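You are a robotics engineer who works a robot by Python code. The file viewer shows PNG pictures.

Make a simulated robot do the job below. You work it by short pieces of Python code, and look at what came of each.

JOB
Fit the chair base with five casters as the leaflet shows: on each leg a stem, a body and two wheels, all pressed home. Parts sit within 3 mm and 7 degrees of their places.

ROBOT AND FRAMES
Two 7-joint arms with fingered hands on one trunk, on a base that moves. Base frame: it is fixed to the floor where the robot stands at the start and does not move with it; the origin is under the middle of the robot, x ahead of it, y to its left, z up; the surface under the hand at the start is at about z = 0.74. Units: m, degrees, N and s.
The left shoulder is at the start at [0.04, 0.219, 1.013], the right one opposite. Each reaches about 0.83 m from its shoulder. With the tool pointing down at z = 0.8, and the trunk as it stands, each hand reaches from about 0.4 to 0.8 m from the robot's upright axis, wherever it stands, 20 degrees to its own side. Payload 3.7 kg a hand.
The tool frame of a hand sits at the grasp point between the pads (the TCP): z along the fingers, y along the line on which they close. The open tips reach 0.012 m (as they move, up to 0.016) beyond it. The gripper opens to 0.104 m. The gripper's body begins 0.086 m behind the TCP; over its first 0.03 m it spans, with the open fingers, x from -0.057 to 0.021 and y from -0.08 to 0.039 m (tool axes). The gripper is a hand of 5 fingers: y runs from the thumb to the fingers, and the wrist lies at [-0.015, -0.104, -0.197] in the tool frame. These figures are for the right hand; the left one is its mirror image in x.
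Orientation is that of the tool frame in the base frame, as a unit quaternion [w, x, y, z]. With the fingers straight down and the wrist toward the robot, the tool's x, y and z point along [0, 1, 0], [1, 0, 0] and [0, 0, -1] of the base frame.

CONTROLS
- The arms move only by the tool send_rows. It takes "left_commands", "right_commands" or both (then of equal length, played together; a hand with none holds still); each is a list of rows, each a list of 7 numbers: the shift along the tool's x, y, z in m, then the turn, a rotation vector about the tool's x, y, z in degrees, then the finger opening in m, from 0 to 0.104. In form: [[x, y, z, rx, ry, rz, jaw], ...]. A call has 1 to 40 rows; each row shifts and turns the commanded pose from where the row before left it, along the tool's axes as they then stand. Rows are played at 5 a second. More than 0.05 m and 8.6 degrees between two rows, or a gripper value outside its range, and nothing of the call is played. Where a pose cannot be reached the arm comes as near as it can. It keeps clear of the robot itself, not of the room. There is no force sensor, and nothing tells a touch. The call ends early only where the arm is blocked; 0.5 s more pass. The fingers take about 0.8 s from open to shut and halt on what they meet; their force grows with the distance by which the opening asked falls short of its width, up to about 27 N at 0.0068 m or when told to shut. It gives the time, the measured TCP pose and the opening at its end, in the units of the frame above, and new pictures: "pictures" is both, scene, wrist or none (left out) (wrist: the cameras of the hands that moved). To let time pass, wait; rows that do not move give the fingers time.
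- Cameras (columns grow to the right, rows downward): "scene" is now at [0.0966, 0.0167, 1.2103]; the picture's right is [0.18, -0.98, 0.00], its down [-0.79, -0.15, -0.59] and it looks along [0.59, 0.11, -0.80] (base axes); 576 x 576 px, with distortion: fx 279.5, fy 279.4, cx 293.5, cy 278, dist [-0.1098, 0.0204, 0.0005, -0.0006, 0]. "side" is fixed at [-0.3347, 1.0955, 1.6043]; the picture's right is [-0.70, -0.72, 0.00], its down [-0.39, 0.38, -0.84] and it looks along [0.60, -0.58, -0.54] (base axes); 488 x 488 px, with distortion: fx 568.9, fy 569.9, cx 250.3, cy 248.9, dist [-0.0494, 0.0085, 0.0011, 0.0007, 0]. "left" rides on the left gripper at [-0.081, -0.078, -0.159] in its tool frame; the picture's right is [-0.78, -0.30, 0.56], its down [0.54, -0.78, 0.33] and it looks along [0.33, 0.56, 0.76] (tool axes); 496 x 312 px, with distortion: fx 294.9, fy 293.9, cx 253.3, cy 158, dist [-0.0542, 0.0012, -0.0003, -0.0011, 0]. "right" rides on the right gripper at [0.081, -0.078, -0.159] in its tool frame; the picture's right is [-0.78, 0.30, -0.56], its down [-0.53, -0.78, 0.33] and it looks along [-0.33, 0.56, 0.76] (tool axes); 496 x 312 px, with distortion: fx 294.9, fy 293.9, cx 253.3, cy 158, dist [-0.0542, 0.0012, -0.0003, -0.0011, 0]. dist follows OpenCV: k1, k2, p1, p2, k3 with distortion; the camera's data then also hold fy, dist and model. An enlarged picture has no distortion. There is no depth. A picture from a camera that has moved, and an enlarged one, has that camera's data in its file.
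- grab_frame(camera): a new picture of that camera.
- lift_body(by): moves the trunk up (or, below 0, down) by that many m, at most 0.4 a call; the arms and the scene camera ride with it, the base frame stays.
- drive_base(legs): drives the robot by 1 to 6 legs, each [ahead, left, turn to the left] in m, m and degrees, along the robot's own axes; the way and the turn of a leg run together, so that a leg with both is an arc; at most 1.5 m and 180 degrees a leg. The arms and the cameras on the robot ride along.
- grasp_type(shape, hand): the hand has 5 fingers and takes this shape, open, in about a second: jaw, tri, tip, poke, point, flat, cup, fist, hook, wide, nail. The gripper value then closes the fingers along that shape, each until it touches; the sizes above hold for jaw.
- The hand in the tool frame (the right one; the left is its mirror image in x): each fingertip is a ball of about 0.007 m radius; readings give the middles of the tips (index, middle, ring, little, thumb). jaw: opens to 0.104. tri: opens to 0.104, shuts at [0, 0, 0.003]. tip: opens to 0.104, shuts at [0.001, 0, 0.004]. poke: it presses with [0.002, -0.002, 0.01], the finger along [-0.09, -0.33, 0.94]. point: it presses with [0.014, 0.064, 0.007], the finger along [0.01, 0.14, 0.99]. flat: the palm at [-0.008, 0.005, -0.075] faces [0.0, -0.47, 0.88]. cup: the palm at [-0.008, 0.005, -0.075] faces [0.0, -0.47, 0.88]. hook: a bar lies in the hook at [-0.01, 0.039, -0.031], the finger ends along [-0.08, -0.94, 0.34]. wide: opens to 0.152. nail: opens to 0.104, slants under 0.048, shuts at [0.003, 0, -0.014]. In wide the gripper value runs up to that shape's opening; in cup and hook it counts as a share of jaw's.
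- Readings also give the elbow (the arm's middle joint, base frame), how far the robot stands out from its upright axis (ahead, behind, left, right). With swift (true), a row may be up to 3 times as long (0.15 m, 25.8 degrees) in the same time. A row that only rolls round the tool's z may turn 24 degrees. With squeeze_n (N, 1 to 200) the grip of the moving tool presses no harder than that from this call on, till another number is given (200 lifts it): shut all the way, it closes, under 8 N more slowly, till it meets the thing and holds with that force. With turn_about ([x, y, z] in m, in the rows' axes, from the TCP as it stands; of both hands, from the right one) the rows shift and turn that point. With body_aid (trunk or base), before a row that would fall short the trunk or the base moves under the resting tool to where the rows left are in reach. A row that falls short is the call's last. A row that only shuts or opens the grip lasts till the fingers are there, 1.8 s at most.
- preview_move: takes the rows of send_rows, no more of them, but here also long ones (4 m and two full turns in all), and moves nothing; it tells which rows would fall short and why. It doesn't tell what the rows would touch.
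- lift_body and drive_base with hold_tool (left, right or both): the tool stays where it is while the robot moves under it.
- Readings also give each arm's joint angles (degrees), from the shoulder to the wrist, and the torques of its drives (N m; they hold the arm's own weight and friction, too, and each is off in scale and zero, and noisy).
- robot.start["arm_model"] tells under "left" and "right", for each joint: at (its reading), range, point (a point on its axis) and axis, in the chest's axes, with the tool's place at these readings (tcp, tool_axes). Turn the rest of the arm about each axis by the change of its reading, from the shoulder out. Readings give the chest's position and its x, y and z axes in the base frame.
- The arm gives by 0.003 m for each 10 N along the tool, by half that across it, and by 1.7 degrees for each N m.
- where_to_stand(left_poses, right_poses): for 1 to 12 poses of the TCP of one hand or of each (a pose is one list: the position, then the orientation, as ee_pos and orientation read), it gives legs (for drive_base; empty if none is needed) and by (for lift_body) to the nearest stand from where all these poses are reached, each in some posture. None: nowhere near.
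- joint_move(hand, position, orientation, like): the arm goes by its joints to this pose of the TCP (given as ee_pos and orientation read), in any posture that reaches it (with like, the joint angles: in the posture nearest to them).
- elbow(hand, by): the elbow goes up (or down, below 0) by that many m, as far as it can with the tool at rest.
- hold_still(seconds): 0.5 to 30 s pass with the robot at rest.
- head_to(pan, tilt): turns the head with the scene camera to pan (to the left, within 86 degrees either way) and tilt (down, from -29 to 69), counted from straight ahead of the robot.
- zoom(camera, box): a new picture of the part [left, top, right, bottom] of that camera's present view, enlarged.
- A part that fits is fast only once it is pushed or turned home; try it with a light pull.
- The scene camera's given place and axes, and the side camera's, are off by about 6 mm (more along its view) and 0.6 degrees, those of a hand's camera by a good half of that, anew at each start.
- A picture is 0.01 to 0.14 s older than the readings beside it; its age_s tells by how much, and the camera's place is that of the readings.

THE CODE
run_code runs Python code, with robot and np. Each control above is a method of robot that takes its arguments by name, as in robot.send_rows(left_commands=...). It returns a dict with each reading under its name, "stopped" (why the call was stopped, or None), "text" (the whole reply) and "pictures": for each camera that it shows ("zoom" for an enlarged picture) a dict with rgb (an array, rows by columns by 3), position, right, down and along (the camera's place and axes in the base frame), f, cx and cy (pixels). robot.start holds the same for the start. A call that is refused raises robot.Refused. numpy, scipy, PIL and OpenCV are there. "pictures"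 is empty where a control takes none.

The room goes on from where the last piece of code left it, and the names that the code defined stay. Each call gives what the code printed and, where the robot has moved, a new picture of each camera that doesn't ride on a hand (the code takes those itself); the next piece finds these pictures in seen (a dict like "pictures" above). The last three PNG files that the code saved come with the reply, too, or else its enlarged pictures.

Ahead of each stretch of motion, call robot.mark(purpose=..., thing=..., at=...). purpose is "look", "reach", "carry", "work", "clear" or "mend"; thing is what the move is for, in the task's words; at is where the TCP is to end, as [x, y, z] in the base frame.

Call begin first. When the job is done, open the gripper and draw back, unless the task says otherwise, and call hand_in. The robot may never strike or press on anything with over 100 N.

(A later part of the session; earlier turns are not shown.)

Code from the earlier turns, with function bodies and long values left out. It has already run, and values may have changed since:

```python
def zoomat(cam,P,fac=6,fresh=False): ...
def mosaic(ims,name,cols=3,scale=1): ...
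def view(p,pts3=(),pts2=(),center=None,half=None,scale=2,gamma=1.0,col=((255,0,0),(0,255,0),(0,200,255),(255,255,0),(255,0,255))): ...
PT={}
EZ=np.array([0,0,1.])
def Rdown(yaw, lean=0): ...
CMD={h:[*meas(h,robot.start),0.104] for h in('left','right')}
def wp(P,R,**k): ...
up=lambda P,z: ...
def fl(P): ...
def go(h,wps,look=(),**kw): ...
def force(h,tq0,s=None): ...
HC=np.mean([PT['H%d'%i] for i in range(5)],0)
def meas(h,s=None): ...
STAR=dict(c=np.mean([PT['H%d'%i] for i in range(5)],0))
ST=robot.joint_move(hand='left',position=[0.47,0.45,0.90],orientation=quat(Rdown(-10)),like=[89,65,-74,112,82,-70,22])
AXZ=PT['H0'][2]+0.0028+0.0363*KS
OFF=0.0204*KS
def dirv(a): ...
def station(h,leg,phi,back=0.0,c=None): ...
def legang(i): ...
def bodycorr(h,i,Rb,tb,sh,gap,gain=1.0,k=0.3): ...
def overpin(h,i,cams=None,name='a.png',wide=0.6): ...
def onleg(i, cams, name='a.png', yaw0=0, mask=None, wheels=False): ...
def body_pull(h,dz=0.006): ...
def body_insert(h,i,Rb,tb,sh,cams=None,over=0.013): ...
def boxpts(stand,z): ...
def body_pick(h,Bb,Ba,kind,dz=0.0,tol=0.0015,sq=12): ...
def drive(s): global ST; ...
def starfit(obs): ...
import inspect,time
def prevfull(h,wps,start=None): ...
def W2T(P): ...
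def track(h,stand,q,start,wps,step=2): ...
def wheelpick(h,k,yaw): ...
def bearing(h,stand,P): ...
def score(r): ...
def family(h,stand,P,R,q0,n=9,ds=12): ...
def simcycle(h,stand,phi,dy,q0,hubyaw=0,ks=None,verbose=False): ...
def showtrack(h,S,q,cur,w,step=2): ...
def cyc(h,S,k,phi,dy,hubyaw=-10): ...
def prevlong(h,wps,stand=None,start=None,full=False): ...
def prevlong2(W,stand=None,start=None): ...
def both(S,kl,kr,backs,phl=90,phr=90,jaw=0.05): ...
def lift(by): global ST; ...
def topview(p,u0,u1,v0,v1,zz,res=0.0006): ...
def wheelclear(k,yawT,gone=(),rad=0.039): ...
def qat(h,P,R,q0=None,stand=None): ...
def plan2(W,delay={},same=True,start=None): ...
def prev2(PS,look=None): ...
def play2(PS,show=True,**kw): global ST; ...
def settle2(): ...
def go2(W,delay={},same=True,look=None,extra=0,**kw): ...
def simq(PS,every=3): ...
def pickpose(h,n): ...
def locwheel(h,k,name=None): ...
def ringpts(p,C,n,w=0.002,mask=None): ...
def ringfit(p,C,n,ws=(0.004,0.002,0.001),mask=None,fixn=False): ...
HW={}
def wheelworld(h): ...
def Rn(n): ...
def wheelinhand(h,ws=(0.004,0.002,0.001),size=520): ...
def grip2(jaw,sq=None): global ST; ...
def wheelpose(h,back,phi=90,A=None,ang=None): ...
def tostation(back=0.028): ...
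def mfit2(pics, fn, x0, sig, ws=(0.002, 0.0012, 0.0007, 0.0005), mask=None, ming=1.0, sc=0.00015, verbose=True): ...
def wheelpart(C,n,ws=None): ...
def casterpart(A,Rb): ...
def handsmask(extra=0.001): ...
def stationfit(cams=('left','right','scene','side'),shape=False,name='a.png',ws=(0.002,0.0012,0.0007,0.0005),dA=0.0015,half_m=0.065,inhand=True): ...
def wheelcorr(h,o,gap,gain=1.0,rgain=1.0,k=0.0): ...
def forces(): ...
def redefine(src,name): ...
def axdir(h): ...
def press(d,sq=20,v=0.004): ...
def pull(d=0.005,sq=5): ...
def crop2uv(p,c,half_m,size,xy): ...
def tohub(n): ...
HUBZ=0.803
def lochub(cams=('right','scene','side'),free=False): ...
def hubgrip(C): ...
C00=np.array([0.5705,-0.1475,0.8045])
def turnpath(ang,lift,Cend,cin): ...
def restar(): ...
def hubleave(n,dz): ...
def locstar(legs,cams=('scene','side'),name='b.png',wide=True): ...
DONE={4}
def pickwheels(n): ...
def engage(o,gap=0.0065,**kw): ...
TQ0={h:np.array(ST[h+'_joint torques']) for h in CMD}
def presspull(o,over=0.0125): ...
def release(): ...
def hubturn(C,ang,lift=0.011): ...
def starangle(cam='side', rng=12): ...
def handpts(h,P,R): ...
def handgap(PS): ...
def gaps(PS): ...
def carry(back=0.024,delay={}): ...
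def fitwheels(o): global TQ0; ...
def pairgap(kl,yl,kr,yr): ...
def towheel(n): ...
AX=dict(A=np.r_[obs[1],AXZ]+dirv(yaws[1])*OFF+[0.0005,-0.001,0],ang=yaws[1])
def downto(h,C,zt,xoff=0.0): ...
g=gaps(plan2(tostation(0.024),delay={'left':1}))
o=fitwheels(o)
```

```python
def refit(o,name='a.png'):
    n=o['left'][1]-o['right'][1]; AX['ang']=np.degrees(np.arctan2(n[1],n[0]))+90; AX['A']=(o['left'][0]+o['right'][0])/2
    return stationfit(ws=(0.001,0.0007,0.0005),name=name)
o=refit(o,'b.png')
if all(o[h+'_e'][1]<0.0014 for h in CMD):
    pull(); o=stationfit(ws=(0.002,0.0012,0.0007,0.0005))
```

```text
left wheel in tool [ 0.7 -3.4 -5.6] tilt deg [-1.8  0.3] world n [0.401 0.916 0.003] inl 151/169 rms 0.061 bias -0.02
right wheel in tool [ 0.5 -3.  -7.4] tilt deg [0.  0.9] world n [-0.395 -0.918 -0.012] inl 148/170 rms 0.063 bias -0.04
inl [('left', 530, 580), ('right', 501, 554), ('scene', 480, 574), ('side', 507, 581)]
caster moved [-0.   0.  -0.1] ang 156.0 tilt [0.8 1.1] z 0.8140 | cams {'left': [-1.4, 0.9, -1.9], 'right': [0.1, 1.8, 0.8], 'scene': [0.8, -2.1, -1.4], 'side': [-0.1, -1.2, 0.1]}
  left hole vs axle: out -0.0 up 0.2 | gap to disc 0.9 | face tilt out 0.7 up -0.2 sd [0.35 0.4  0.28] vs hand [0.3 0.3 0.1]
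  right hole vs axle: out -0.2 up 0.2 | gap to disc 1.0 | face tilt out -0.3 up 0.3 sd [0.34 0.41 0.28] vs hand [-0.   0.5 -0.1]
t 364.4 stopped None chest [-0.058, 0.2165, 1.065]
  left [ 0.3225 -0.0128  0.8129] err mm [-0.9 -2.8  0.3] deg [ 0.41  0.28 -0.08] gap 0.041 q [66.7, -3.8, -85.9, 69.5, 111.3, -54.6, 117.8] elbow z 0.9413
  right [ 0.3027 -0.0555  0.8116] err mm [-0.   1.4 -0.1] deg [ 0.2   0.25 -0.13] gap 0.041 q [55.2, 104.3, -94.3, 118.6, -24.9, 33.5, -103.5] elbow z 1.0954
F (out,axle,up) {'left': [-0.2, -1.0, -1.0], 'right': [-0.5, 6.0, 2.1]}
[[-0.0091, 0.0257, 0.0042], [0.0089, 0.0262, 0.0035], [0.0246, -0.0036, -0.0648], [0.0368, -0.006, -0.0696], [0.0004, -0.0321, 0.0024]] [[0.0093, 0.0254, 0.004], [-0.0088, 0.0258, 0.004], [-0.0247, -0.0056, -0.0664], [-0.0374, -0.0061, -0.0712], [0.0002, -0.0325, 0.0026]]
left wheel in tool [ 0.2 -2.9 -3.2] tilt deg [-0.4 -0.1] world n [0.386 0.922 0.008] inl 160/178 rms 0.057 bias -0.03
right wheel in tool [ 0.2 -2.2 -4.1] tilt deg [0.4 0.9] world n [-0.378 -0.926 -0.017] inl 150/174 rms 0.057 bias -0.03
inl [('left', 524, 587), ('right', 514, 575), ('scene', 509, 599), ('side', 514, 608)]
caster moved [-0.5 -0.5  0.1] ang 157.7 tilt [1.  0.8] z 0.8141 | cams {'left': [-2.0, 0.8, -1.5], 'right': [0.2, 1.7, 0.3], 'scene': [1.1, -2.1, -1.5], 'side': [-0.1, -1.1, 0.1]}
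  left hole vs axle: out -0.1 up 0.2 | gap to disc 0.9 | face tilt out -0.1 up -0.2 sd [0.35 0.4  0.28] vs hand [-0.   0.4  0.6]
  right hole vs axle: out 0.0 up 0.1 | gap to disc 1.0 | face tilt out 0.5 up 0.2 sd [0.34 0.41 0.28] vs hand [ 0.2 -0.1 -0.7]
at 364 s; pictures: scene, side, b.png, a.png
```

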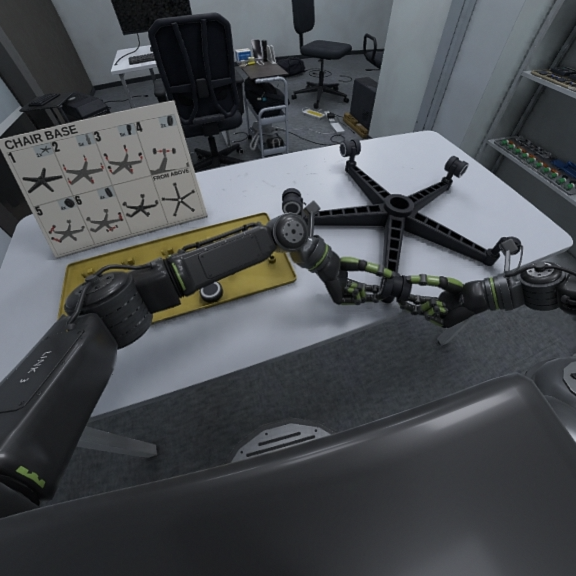

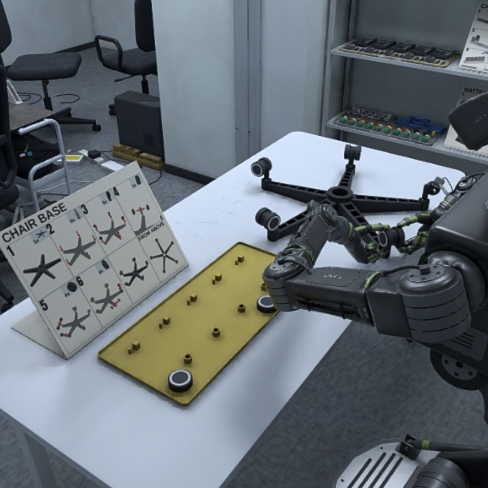

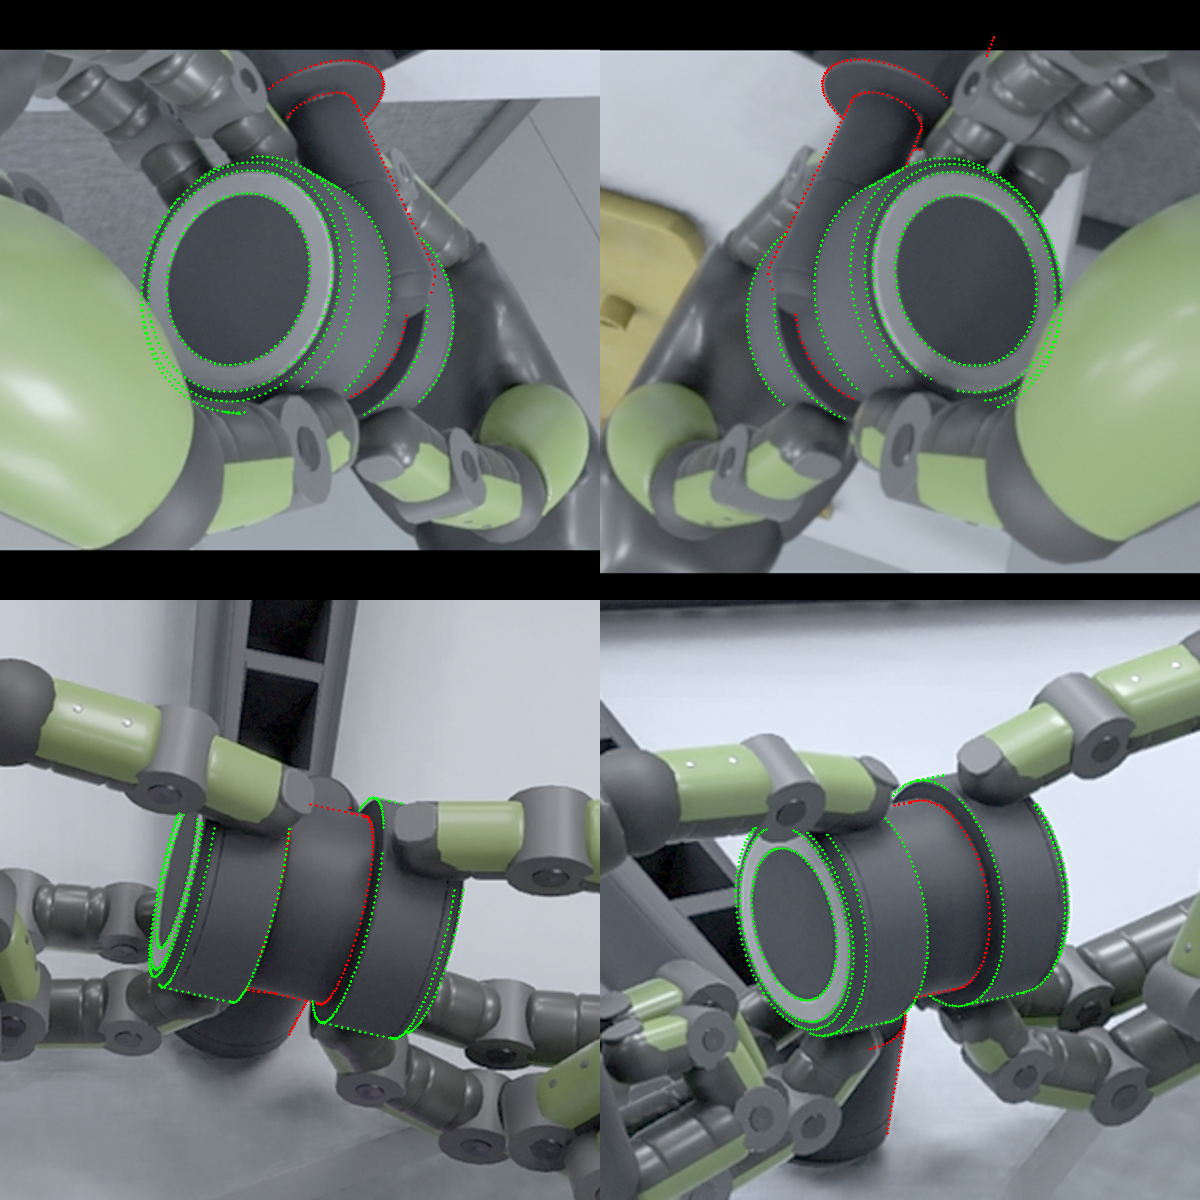

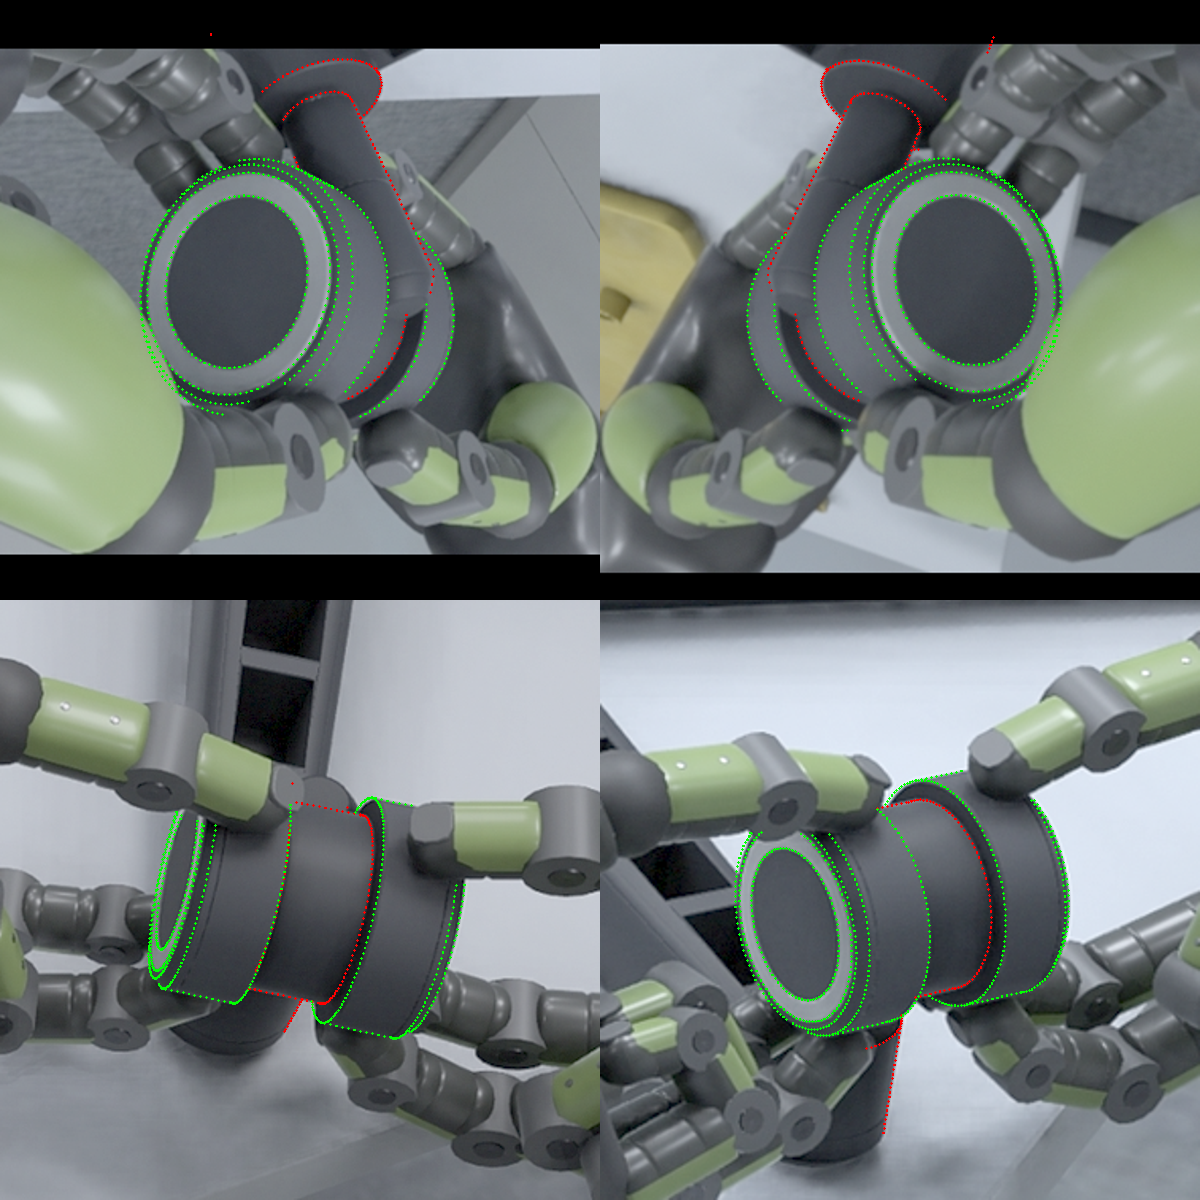

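```python
DONE.add(1)
release()
W_,LOOK=tohub(4); PS=plan2(W_); print(prev2(PS,LOOK)); simq({'left':PS['left']},4)
robot.mark(purpose='reach',thing='chair base',at=fl(W_['right'][-1]['P']))
go2(W_,look=LOOK)
hub,ims=lochub(); mosaic(ims,'a.png')
obs,yaws=locstar((1,2,3),wide=False); starfit(obs); print({i:round((yaws[i]-legang(i)+180)%360-180,1) for i in yaws},legang(0)%360)
Ph=np.r_[HC[:2],HUBZ]; Pr,Rr=pickpose('right',4)
w=[wp(Ph,Rdown(0)),wp(up(Ph,0.01),Rdown(-36)),wp(up(Ph,0.01),Rdown(-73)),wp(up(Ph,0.088),Rdown(-73)),wp(up(Pr,0.13),Rr),wp(Pr,Rr),wp(up(Pr,0.137),Rr),wp(up(station('right',156,90,0.036)[0],0.095),station('right',156,90)[1]),wp(*station('right',156,90,0))]
print(prevlong('right',w))
```

```text
every row is in reach
left 22
   0 [ 0.332 -0.052  0.819] [ 68.  -0. -84.  70. 114. -57. 114.] e 0.000 elbow [0.34 0.39 0.95] wrist [0.43 0.11 0.92]
   4 [0.366 0.044 0.863] [ 76.  13. -82.  80. 114. -67. 107.] e 0.000 elbow [0.36 0.46 0.99] wrist [0.47 0.19 0.99]
   8 [0.396 0.188 0.86 ] [ 82.  31. -83.  92. 105. -76.  85.] e 0.000 elbow [0.34 0.56 1.03] wrist [0.48 0.3  1.04]
   12 [0.427 0.332 0.857] [ 84.  50. -82. 104.  94. -76.  57.] e 0.000 elbow [0.28 0.65 1.05] wrist [0.45 0.41 1.06]
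   16 [0.457 0.476 0.854] [ 82.  72. -80. 109.  88. -64.  19.] e 0.000 elbow [0.19 0.72 1.05] wrist [0.42 0.54 1.06]
   20 [0.473 0.556 0.803] [ 73.  82. -83. 105.  91. -44. -10.] e 0.000 elbow [0.14 0.74 1.05] wrist [0.4  0.62 1.  ]
   21 [0.473 0.556 0.798] [ 73.  82. -84. 104.  91. -43. -10.] e 0.000 elbow [0.14 0.74 1.05] wrist [0.4  0.62 1.  ]
t 371.3 stopped None chest [-0.0581, 0.2197, 1.0638]
  left [0.3441 0.6422 0.8025] err mm [-1.2 -1.1  5. ] deg [0.33 0.25 0.1 ] gap 0.0638 q [71.9, 83.1, -82.2, 106.4, 89.8, -44.4, -8.5] elbow z 1.0478
  right [ 0.5672 -0.1465  0.8305] err mm [-3.1 -1.6 -2.5] deg [ 0.27  0.06 -0.4 ] gap 0.0977 q [66.5, 64.2, -62.7, 81.9, -115.8, 60.2, -154.1] elbow z 1.0123
inl [('right', 168, 222)]
right hub [ 0.5711 -0.1471] vs map [ 0.8 -2.2] in tool [-0.7  3.9 26. ]
inl [('scene', 192, 247)]
scene hub [ 0.5721 -0.146 ] vs map [ 1.8 -1.1] in tool [ 0.4  5.  26. ]
inl [('side', 266, 320)]
side hub [ 0.5727 -0.148 ] vs map [ 2.4 -3.1] in tool [-1.6  5.5 26. ]
inl [('scene', 606, 823), ('side', 577, 810)]
leg 1 [ 0.3308 -0.0402] dxy [ 0.2 -0.7] ang 157.1
inl [('scene', 770, 871), ('side', 726, 829)]
leg 2 [0.5964 0.1156] dxy [-0.2 -0. ] ang 83.3
inl [('scene', 562, 895), ('side', 557, 861)]
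leg 3 [ 0.8261 -0.0893] dxy [-0.1  0. ] ang 11.5
star fit res mm [0.19 0.18 0.19] moved [ 0.2 -0.3] turned 0.08
{1: np.float64(0.8), 2: np.float64(-1.1), 3: np.float64(-0.8)} 228.33477524370787
every row is in reach
at 371 s; pictures: scene, side, a.png, b.png
```

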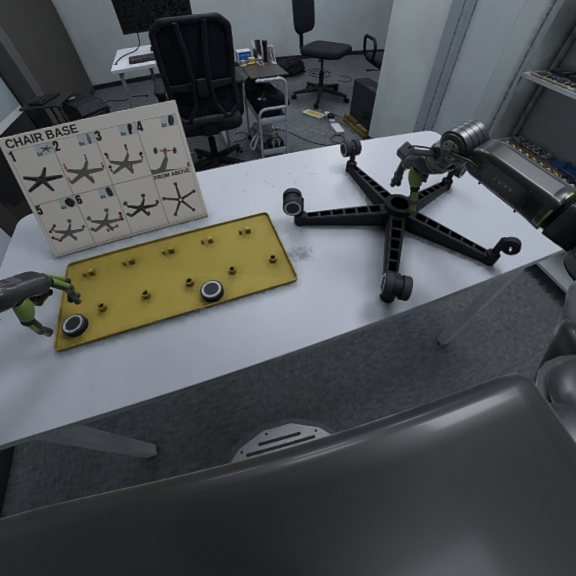

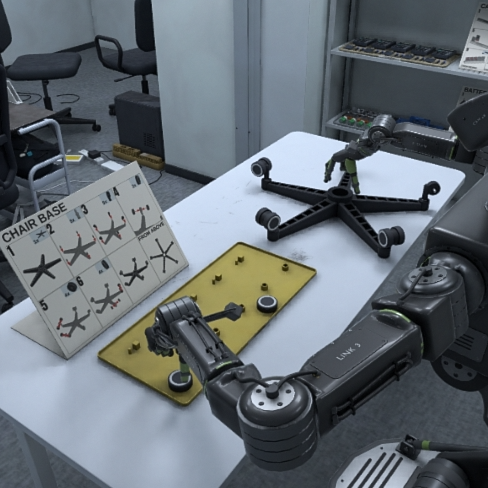

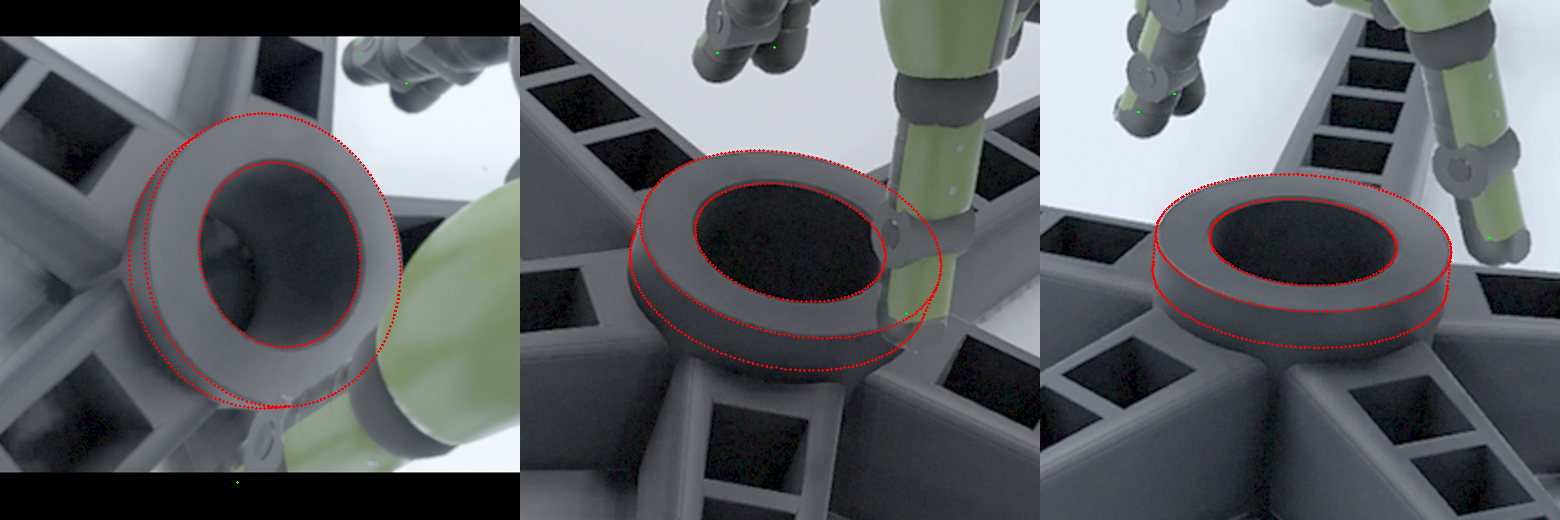

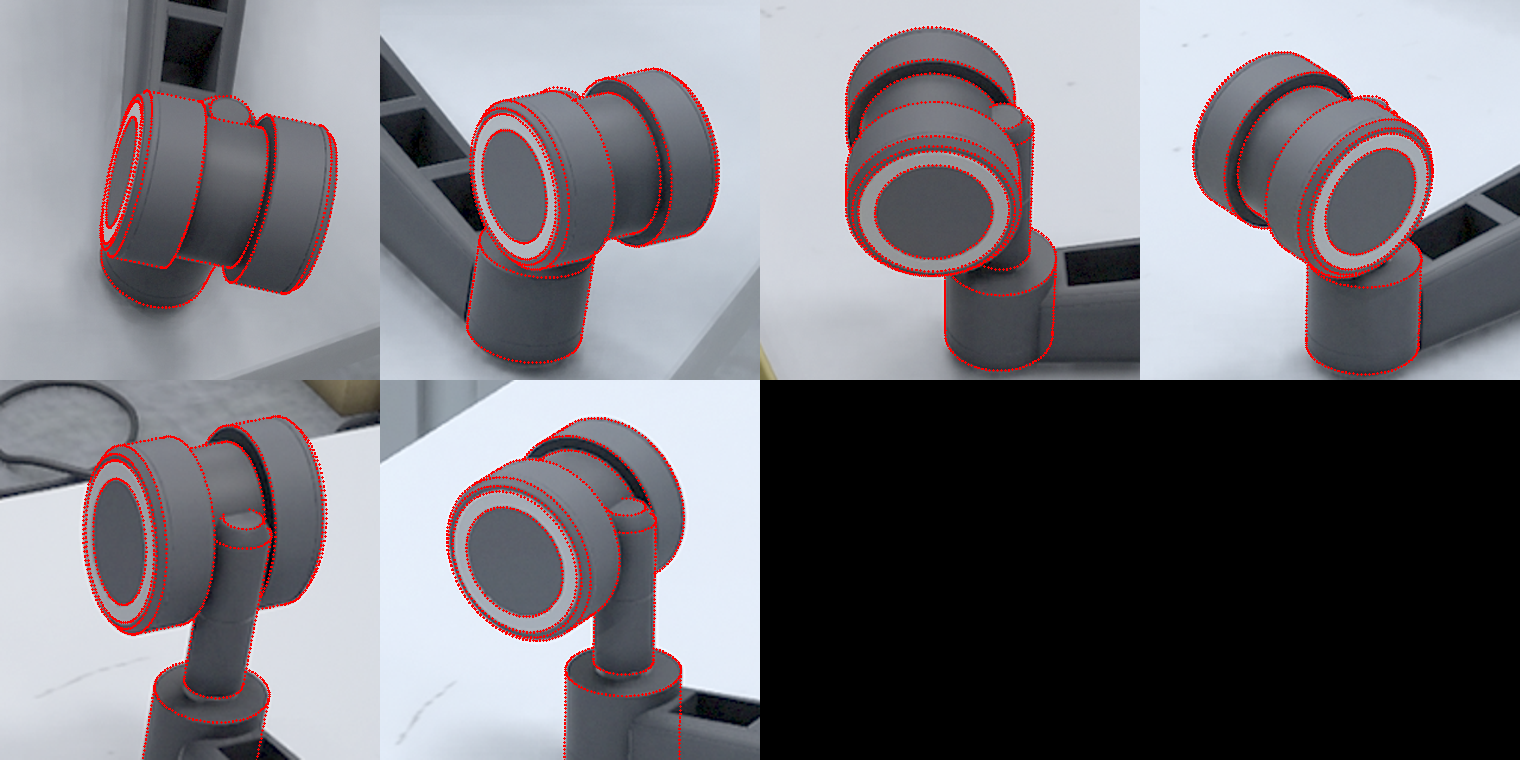

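```python
C=np.mean([hub[k] for k in hub],0); hubturn(C,-73,lift=0.0115)
STAR['a']-=73; STAR['c'][:2]=0.5695,-0.1445; restar(); d=(starangle('side')+starangle('scene'))/2; print('angle off',d)
STAR['a']+=d; restar(); print(legang(0)%360)
pts=[np.array([PT['H%d'%i] for i in range(5)])]
mosaic([view(zoomat('scene',HC,2.2),pts,scale=1.3),view(zoomat('side',HC,2.2),pts,scale=1.5)],'a.png')
```

```text
t 372.4 stopped None chest [-0.0581, 0.2197, 1.0638]
  right [ 0.5727 -0.1465  0.8027] err mm [-1.2 -1.5 -2. ] deg [ 0.22  0.07 -0.36] gap 0.0916 q [63.8, 63.0, -63.6, 79.8, -117.0, 56.4, -154.0] elbow z 1.0044
hub in tool [-0.5 -0.7 -1.8]
t 373.7 stopped None chest [-0.0581, 0.2197, 1.0637]
  right [ 0.5725 -0.1463  0.8029] err mm [-1.4 -1.4 -1.8] deg [ 0.24  0.05 -0.33] gap 0.0693 q [63.8, 63.0, -63.6, 79.9, -117.0, 56.4, -153.9] elbow z 1.0044
[[0.0088, 0.0416, 0.0037], [-0.0086, 0.042, 0.0039], [-0.0259, -0.0072, -0.0572], [-0.0364, -0.0081, -0.0626], [-0.0004, -0.0434, 0.0025]]
BAD GRIP
angle off 1.4558857701517947
156.79066101385965
at 374 s; pictures: scene, side, a.png
```

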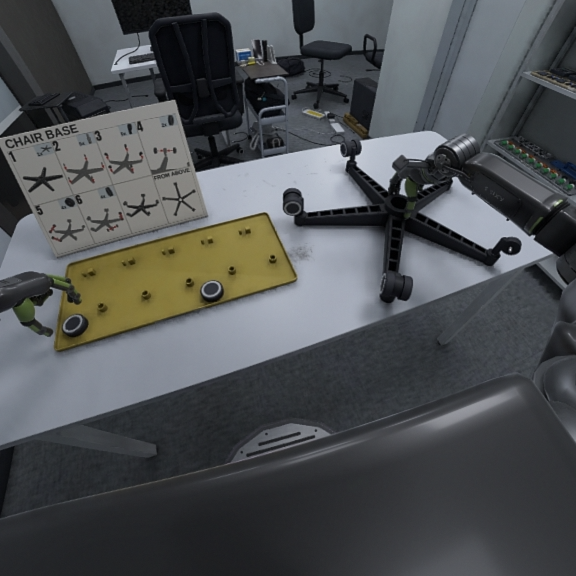

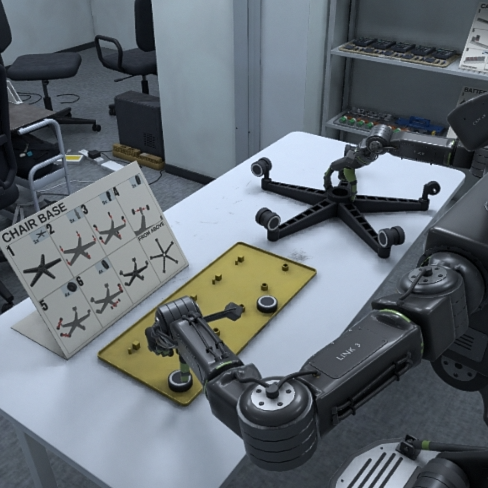

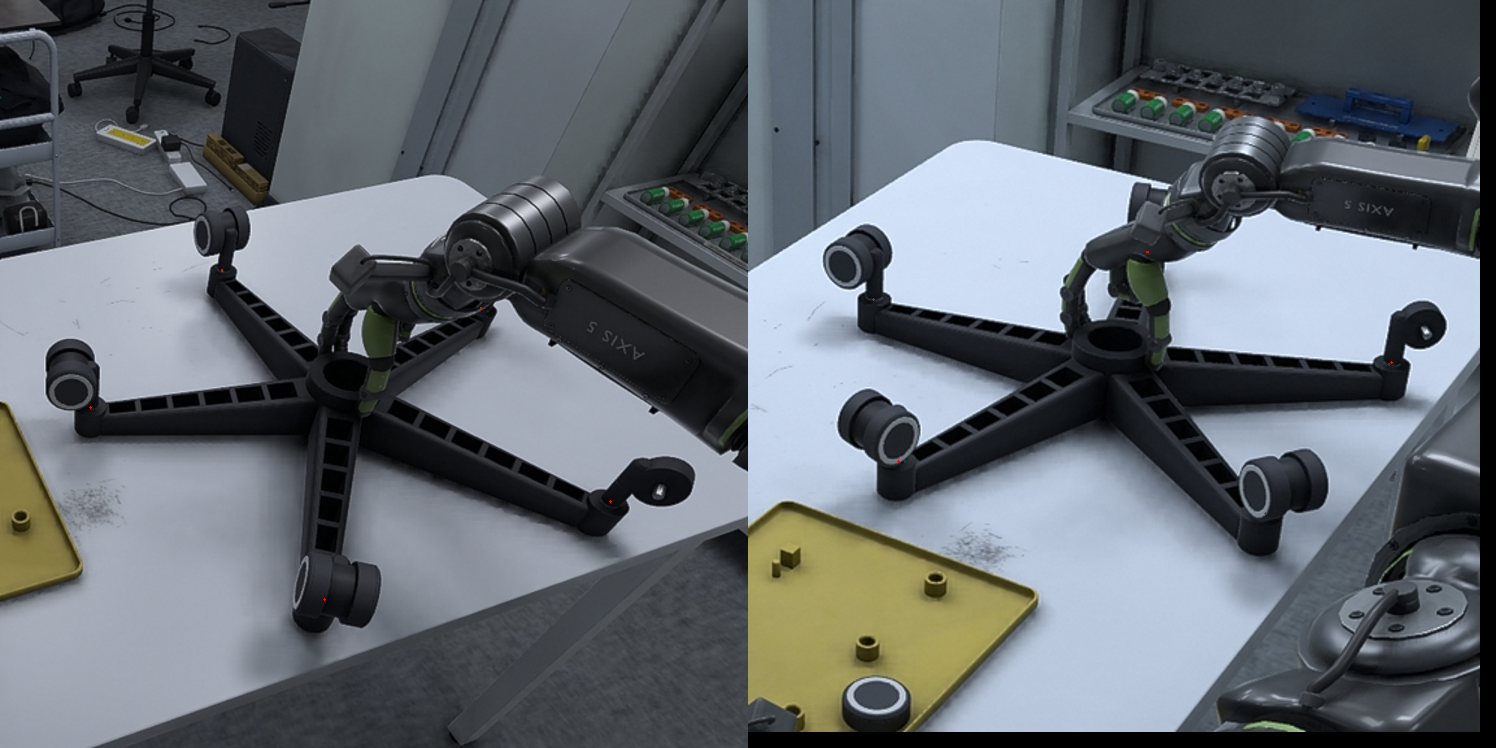

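```python
def turnnow(ang,lift):
    P0,R0,_=CMD['right']; cin=np.array([0.0005,0.0012,0]); W=[wp(up(P0,lift-0.002),R0,v=0.005,r=0.002)]+turnpath(ang,lift,C00+[0,0.002,0],cin)
    robot.mark(purpose='work',thing='chair base',at=fl(W[-1]['P']))
    go('right',W,extra=1); print('F',force('right',TQ0['right']),ST['right_fingertips'])
redefine(inspect.getsource(hubturn).replace("0.07<ST","0.066<ST"),'hubturn')
turnnow(-73,0.011)
d=(starangle('side')+starangle('scene'))/2; print('angle off',d)
STAR['a']+=d; restar(); print(legang(0)%360)
pts=[np.array([PT['H%d'%i] for i in range(5)])]
mosaic([view(zoomat('scene',HC,2.2),pts,scale=1.3),view(zoomat('side',HC,2.2),pts,scale=1.5)],'a.png')
```

```text
t 378.6 stopped None chest [-0.055, 0.2177, 1.0656]
  right [ 0.5692 -0.147   0.8071] err mm [-0.5 -2.5 -8.6] deg [ 0.35 -0.03 -0.08] gap 0.0685 q [70.4, 45.3, -67.0, 71.0, -142.3, 100.1, -82.0] elbow z 0.9937
F [-0.8909  3.6246 27.1318] [[0.0092, 0.0414, 0.0038], [-0.0095, 0.0411, 0.0037], [-0.0253, -0.005, -0.0658], [-0.037, -0.0041, -0.0702], [-0.0016, -0.0439, 0.002]]
angle off -0.7098217620291474
156.0808392518305
at 379 s; pictures: scene, side, a.png
```

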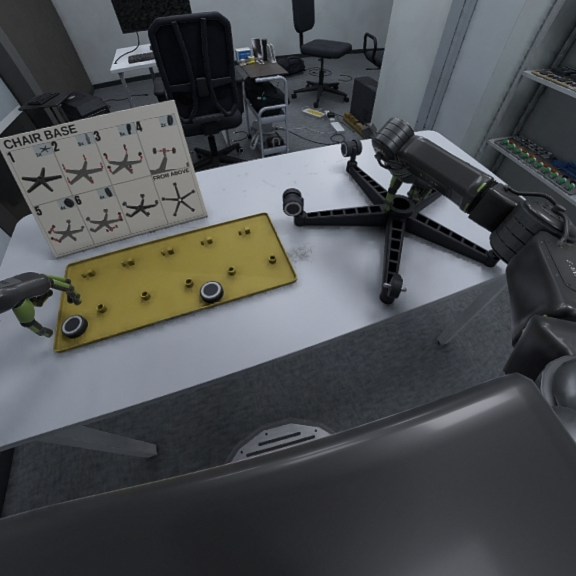

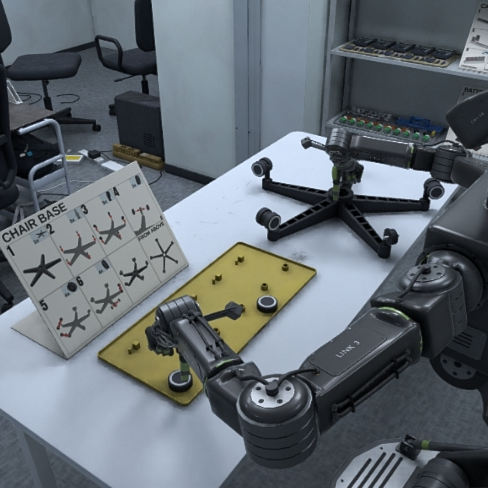

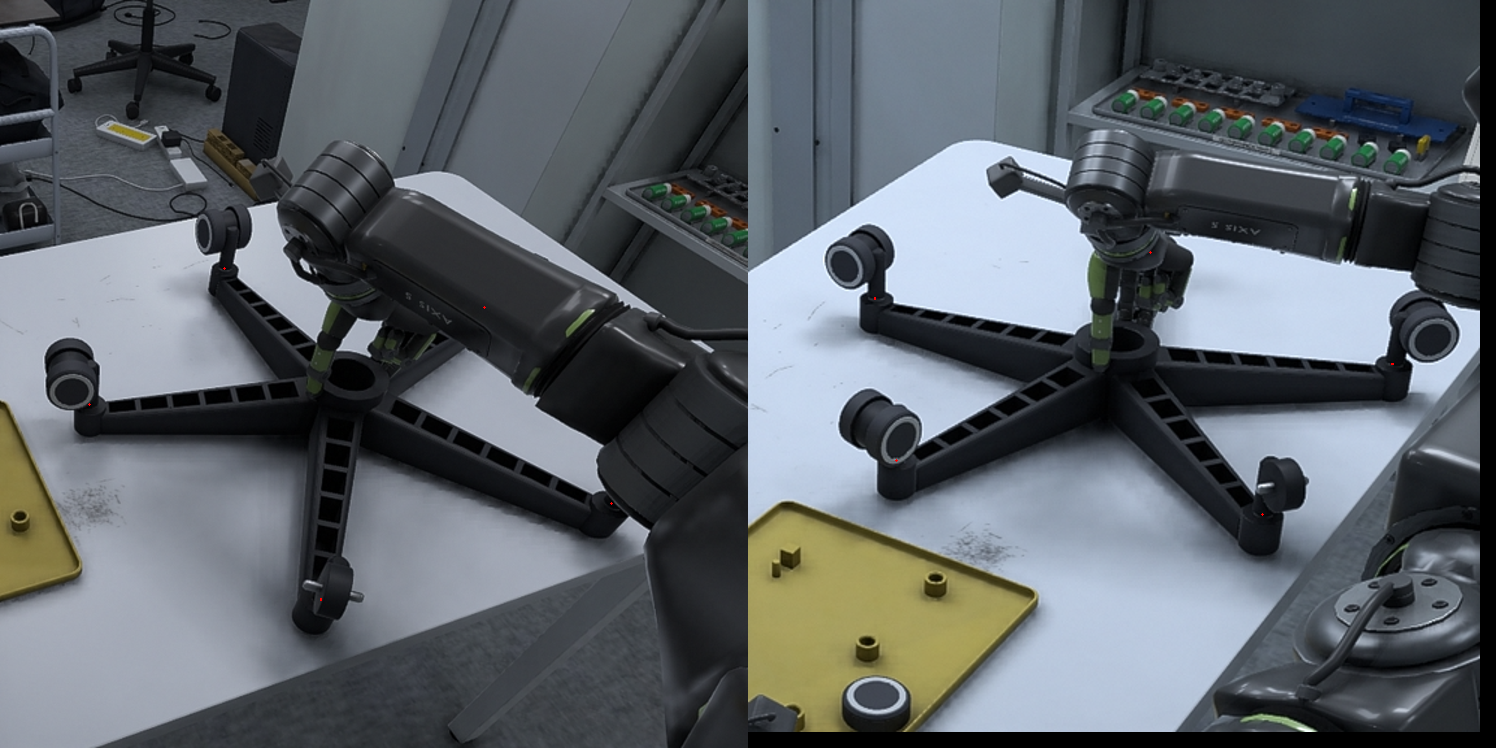

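```python
hubleave(5,0.0125)
obs,yaws=locstar((0,1,2)); starfit(obs); AX=dict(A=np.r_[obs[0],AXZ]+dirv(yaws[0])*OFF+[0.0005,-0.001,0],ang=yaws[0]); print(AX,legang(0)%360)
ims,out=onleg(0,('side',),None)
towheel(4)
```

```text
inl [('scene', 218, 382), ('side', 282, 426)]
leg 0 [ 0.3294 -0.0376] dxy [-0.7  0.8] ang 154.6
inl [('scene', 732, 858), ('side', 683, 825)]
leg 1 [0.5955 0.1157] dxy [-1.  -0.3] ang 85.0
inl [('scene', 578, 871), ('side', 554, 872)]
leg 2 [ 0.8244 -0.0904] dxy [-1.2 -0.7] ang 10.9
star fit res mm [0.39 0.4  0.03] moved [-1.3 -0. ] turned -0.14
{'A': array([ 0.3114, -0.0298,  0.8138]), 'ang': np.float64(-205.37443833049034)} 155.93704325709493
side leg 0 dxy [ 0.9 -0.9] body gap -0.50 mm (+-0.11) yaw -1.6
hand gap (119, 0, 1)
t 386.3 stopped None chest [-0.0577, 0.2223, 1.0675]
  right [0.3939 0.3443 0.7973] err mm [-1.   0.4 -0.2] deg [0.16 0.18 0.02] gap 0.0624 q [87.3, -12.6, -100.5, 69.4, -110.5, 109.7, -37.0] elbow z 1.0496
at 386 s; pictures: scene, side, b.png
```

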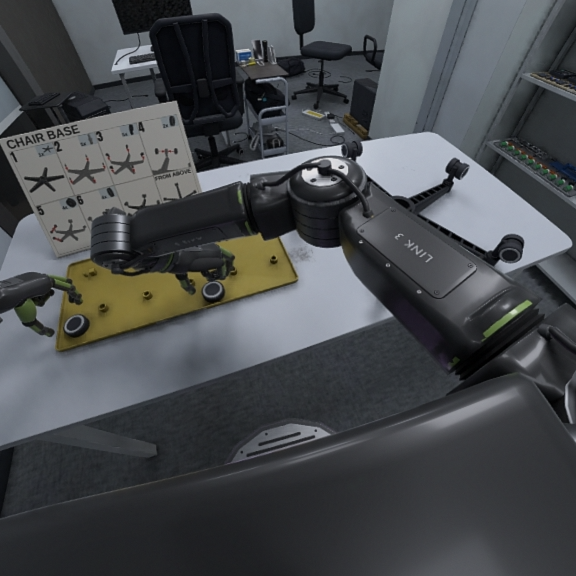

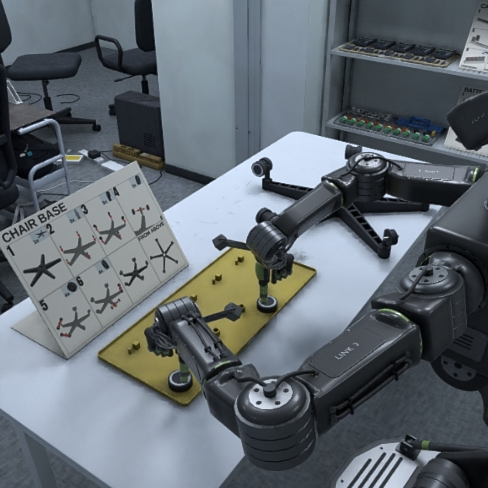

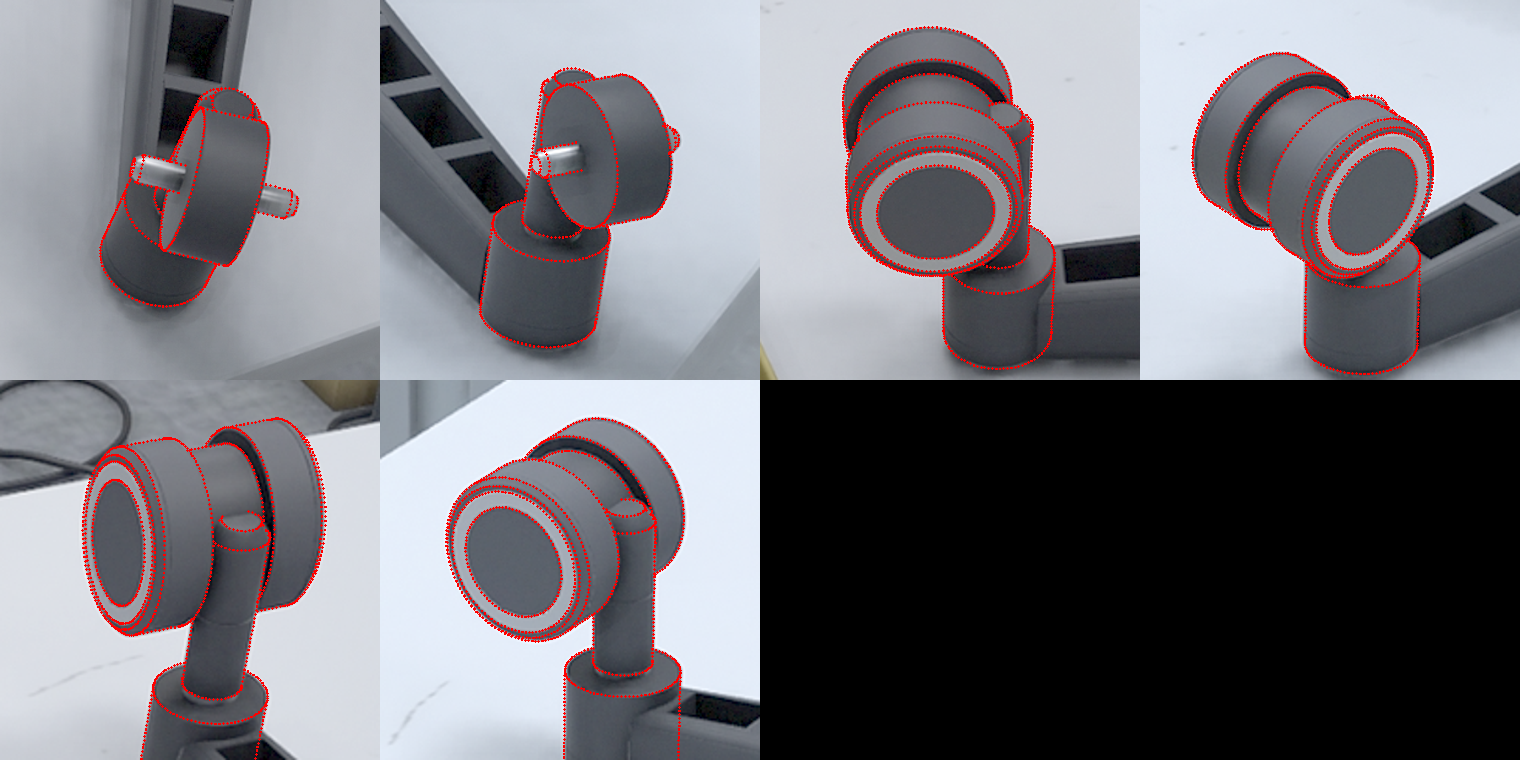

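```python
redefine(inspect.getsource(pickwheels).replace("0.759,-0.0005","0.760,-0.0005").replace("0.7575,0.0003","0.7578,0.0003").replace("v=0.018)","v=0.018,jaw=0.059)"),'pickwheels')
ok=pickwheels(4)
```

```text
left wheel 9 vs map [-1.5 -0.1  0. ] r 16.58 in tool [ 0.1  0.7 40.7]
right wheel 3 vs map [-0.7 -0.6  0. ] r 16.61 in tool [-0.3  1.2 35.7]
t 387.5 stopped None chest [-0.0585, 0.2221, 1.0612]
  left [0.3451 0.6431 0.7574] err mm [-0.7  0.5  3.3] deg [ 0.41  0.28 -0.03] gap 0.0586 q [70.1, 81.0, -87.6, 104.3, 87.3, -37.6, -8.4] elbow z 1.0363
  right [0.3949 0.3416 0.7602] err mm [-0.9 -0.7  0. ] deg [0.2  0.29 0.12] gap 0.0592 q [81.2, -12.4, -99.2, 67.7, -117.2, 109.6, -37.9] elbow z 1.0129
left wheel in tool [ 0.8 -1.2 -3.8] tilt deg [ 0.3 -0.4] world n [0.001 0.    1.   ] inl 174/180 rms 0.056 bias -0.01
right wheel in tool [ 0.5 -1.  -2.5] tilt deg [-0.2 -0.2] world n [ 0.    -0.002  1.   ] inl 165/180 rms 0.071 bias 0.01
t 389.2 stopped None chest [-0.0583, 0.2221, 1.0613]
  left [0.3454 0.6434 0.7576] err mm [-0.5  0.7  3.5] deg [0.37 0.24 0.02] gap 0.0422 q [70.1, 81.0, -87.6, 104.3, 87.4, -37.6, -8.4] elbow z 1.0363
  right [0.3948 0.3416 0.76  ] err mm [-0.9 -0.7 -0.2] deg [0.17 0.29 0.12] gap 0.0411 q [81.2, -12.4, -99.3, 67.7, -117.2, 109.6, -37.8] elbow z 1.0129
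[[-0.0094, 0.028, 0.0038], [0.0089, 0.0279, 0.0036], [0.0248, -0.0068, -0.0603], [0.0357, -0.0071, -0.0668], [0.0001, -0.0297, 0.0027]] [[0.0078, 0.0286, 0.0045], [-0.0087, 0.0269, 0.0038], [-0.0251, -0.0068, -0.0619], [-0.0364, -0.0087, -0.0682], [0.0005, -0.0297, 0.003]]
left wheel in tool [ 0.2 -0.6 -3.8] tilt deg [ 0.  -0.1] world n [ 0.003 -0.006  1.   ] inl 166/180 rms 0.064 bias -0.01
right wheel in tool [ 0.5 -0.3 -2.7] tilt deg [0.2 0. ] world n [ 0.007 -0.002  1.   ] inl 161/180 rms 0.071 bias 0.01
at 389 s; pictures: scene, side, a.png
```

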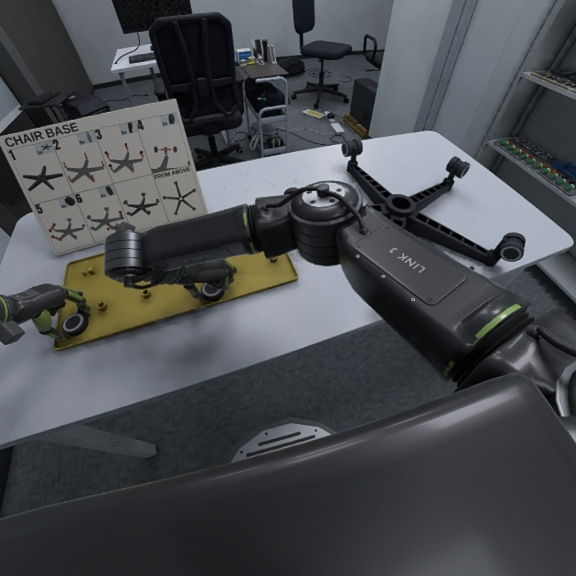

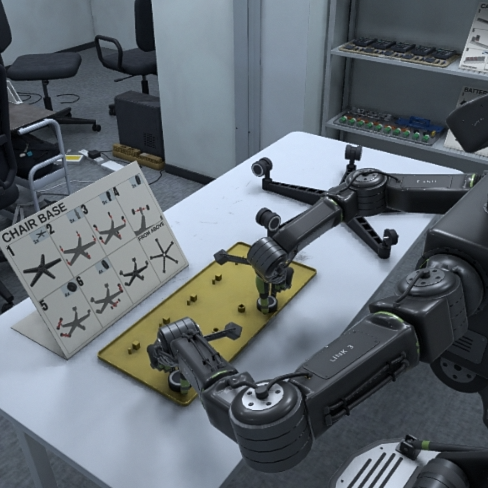

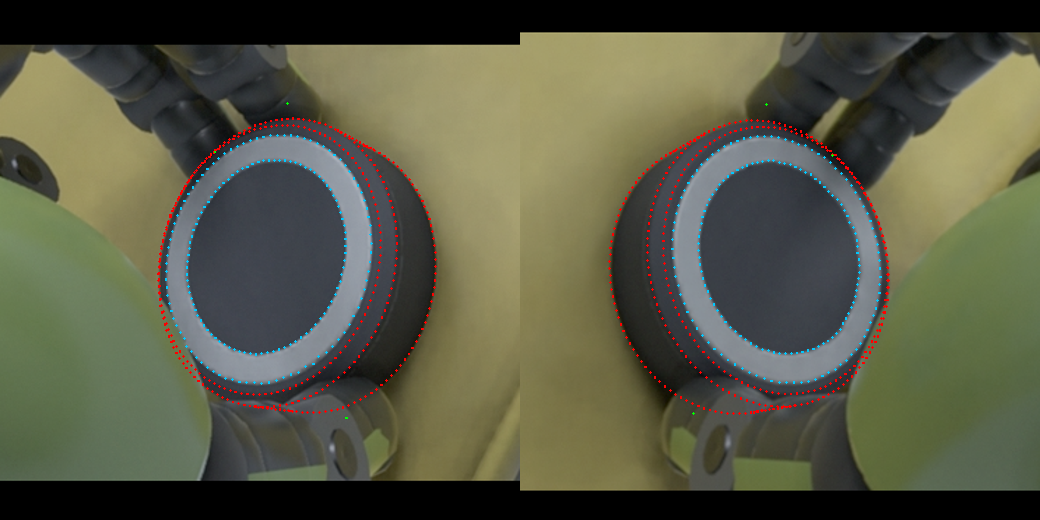

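```python
W_=tostation(0.024); PS=plan2(W_); g=gaps(PS); print(min(g[:-4])); t=prev2(PS,{h:[wp(*wheelpose(h,-0.016))] for h in CMD}); print(t); simq(PS,4)
if min(g[:-4])[0]>15 and 'every row is in reach' in t: o=carry()
```

```text
(98, 0, 1)
every row is in reach
left 22
   0 [0.474 0.555 0.761] [ 70.  80. -87. 103.  89. -38. -10.] e 0.000 elbow [0.15 0.74 1.04] wrist [0.4  0.63 0.96]
   4 [0.465 0.513 0.865] [ 82.  77. -80. 108.  90. -61.   7.] e 0.000 elbow [0.17 0.74 1.05] wrist [0.41 0.58 1.07]
   8 [0.432 0.358 0.863] [ 85.  54. -82. 105.  93. -77.  50.] e 0.000 elbow [0.27 0.67 1.05] wrist [0.45 0.43 1.07]
   12 [0.399 0.204 0.861] [ 83.  32. -83.  93. 105. -78.  80.] e 0.000 elbow [0.34 0.56 1.03] wrist [0.48 0.31 1.04]
   16 [0.367 0.049 0.859] [ 76.  12. -82.  77. 115. -71. 103.] e 0.000 elbow [0.36 0.46 0.99] wrist [0.48 0.19 0.99]
   20 [ 0.329 -0.055  0.818] [ 68.  -2. -84.  66. 116. -61. 110.] e 0.000 elbow [0.34 0.38 0.94] wrist [0.44 0.11 0.92]
   21 [ 0.326 -0.059  0.813] [ 67.  -3. -84.  65. 116. -60. 110.] e 0.000 elbow [0.34 0.38 0.94] wrist [0.44 0.1  0.92]
right 22
   0 [0.459 0.251 0.766] [  82.  -13.  -99.   66. -117.  110.  -39.] e 0.000 elbow [0.32 0.07 1.01] wrist [0.41 0.34 0.96]
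   4 [0.452 0.237 0.886] [  97.   -7.  -94.   76. -103.  115.  -36.] e 0.000 elbow [0.32 0.03 1.1 ] wrist [0.41 0.32 1.09]
   8 [0.394 0.121 0.899] [ 90.  32. -80. 117. -98. 104. -14.] e 0.000 elbow [ 0.27 -0.17  1.07] wrist [0.34 0.11 1.12]
   12 [0.335 0.005 0.903] [ 76.  77. -67. 136. -89.  75. -22.] e 0.000 elbow [ 0.07 -0.31  1.05] wrist [ 0.26 -0.09  1.09]
   16 [ 0.277 -0.112  0.907] [ 70. 115. -83. 129. -48.  47. -70.] e 0.000 elbow [-0.13 -0.28  1.1 ] wrist [ 0.16 -0.25  1.03]
   20 [ 0.269 -0.132  0.82 ] [  75.  110. -109.  119.  -35.   38.  -95.] e 0.000 elbow [-0.11 -0.29  1.08] wrist [ 0.14 -0.28  0.93]
   21 [ 0.269 -0.132  0.813] [  75.  110. -110.  119.  -34.   37.  -96.] e 0.000 elbow [-0.11 -0.29  1.08] wrist [ 0.14 -0.28  0.92]
t 394.9 stopped None chest [-0.0575, 0.2171, 1.0628]
  left [0.3316 0.0098 0.8124] err mm [ 0.5 -1.7 -0.8] deg [0.17 0.22 0.14] gap 0.0415 q [66.6, -2.1, -83.9, 67.2, 114.2, -59.8, 111.5] elbow z 0.9425
  right [ 0.2879 -0.0703  0.8128] err mm [-2.9  1.7 -0.7] deg [-0.22  0.06  0.09] gap 0.0411 q [86.4, 112.0, -118.2, 120.3, -42.2, 39.2, -89.4] elbow z 1.0609
left wheel in tool [ 0.2 -0.6 -3.5] tilt deg [-0.2  0.1] world n [ 0.43   0.903 -0.001] inl 160/180 rms 0.063 bias -0.02
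right wheel in tool [ 0.7 -0.6 -2.5] tilt deg [-0.1  0.2] world n [-0.431 -0.903  0.001] inl 165/180 rms 0.057 bias -0.04
inl [('left', 593, 714), ('right', 579, 699), ('scene', 709, 850), ('side', 628, 767)]
caster moved [-0.5 -0.3 -0.2] ang 154.7 tilt [0.6 0.6] z 0.8136 | cams {'left': [-2.1, 1.4, -0.6], 'right': [1.2, 0.5, 1.2], 'scene': [0.5, -1.6, -1.1], 'side': [-0.2, -1.1, -0.1]}
  left hole vs axle: out 0.9 up -1.4 | gap to disc 23.4 | face tilt out -0.1 up -0.1 sd [0.34 0.39 0.28] vs hand [0.1 0.8 0.9]
  right hole vs axle: out 2.0 up 0.7 | gap to disc 21.9 | face tilt out 0.8 up 1.2 sd [0.34 0.4  0.28] vs hand [ 0.9 -0.9  0.8]
at 395 s; pictures: scene, side, a.png
```

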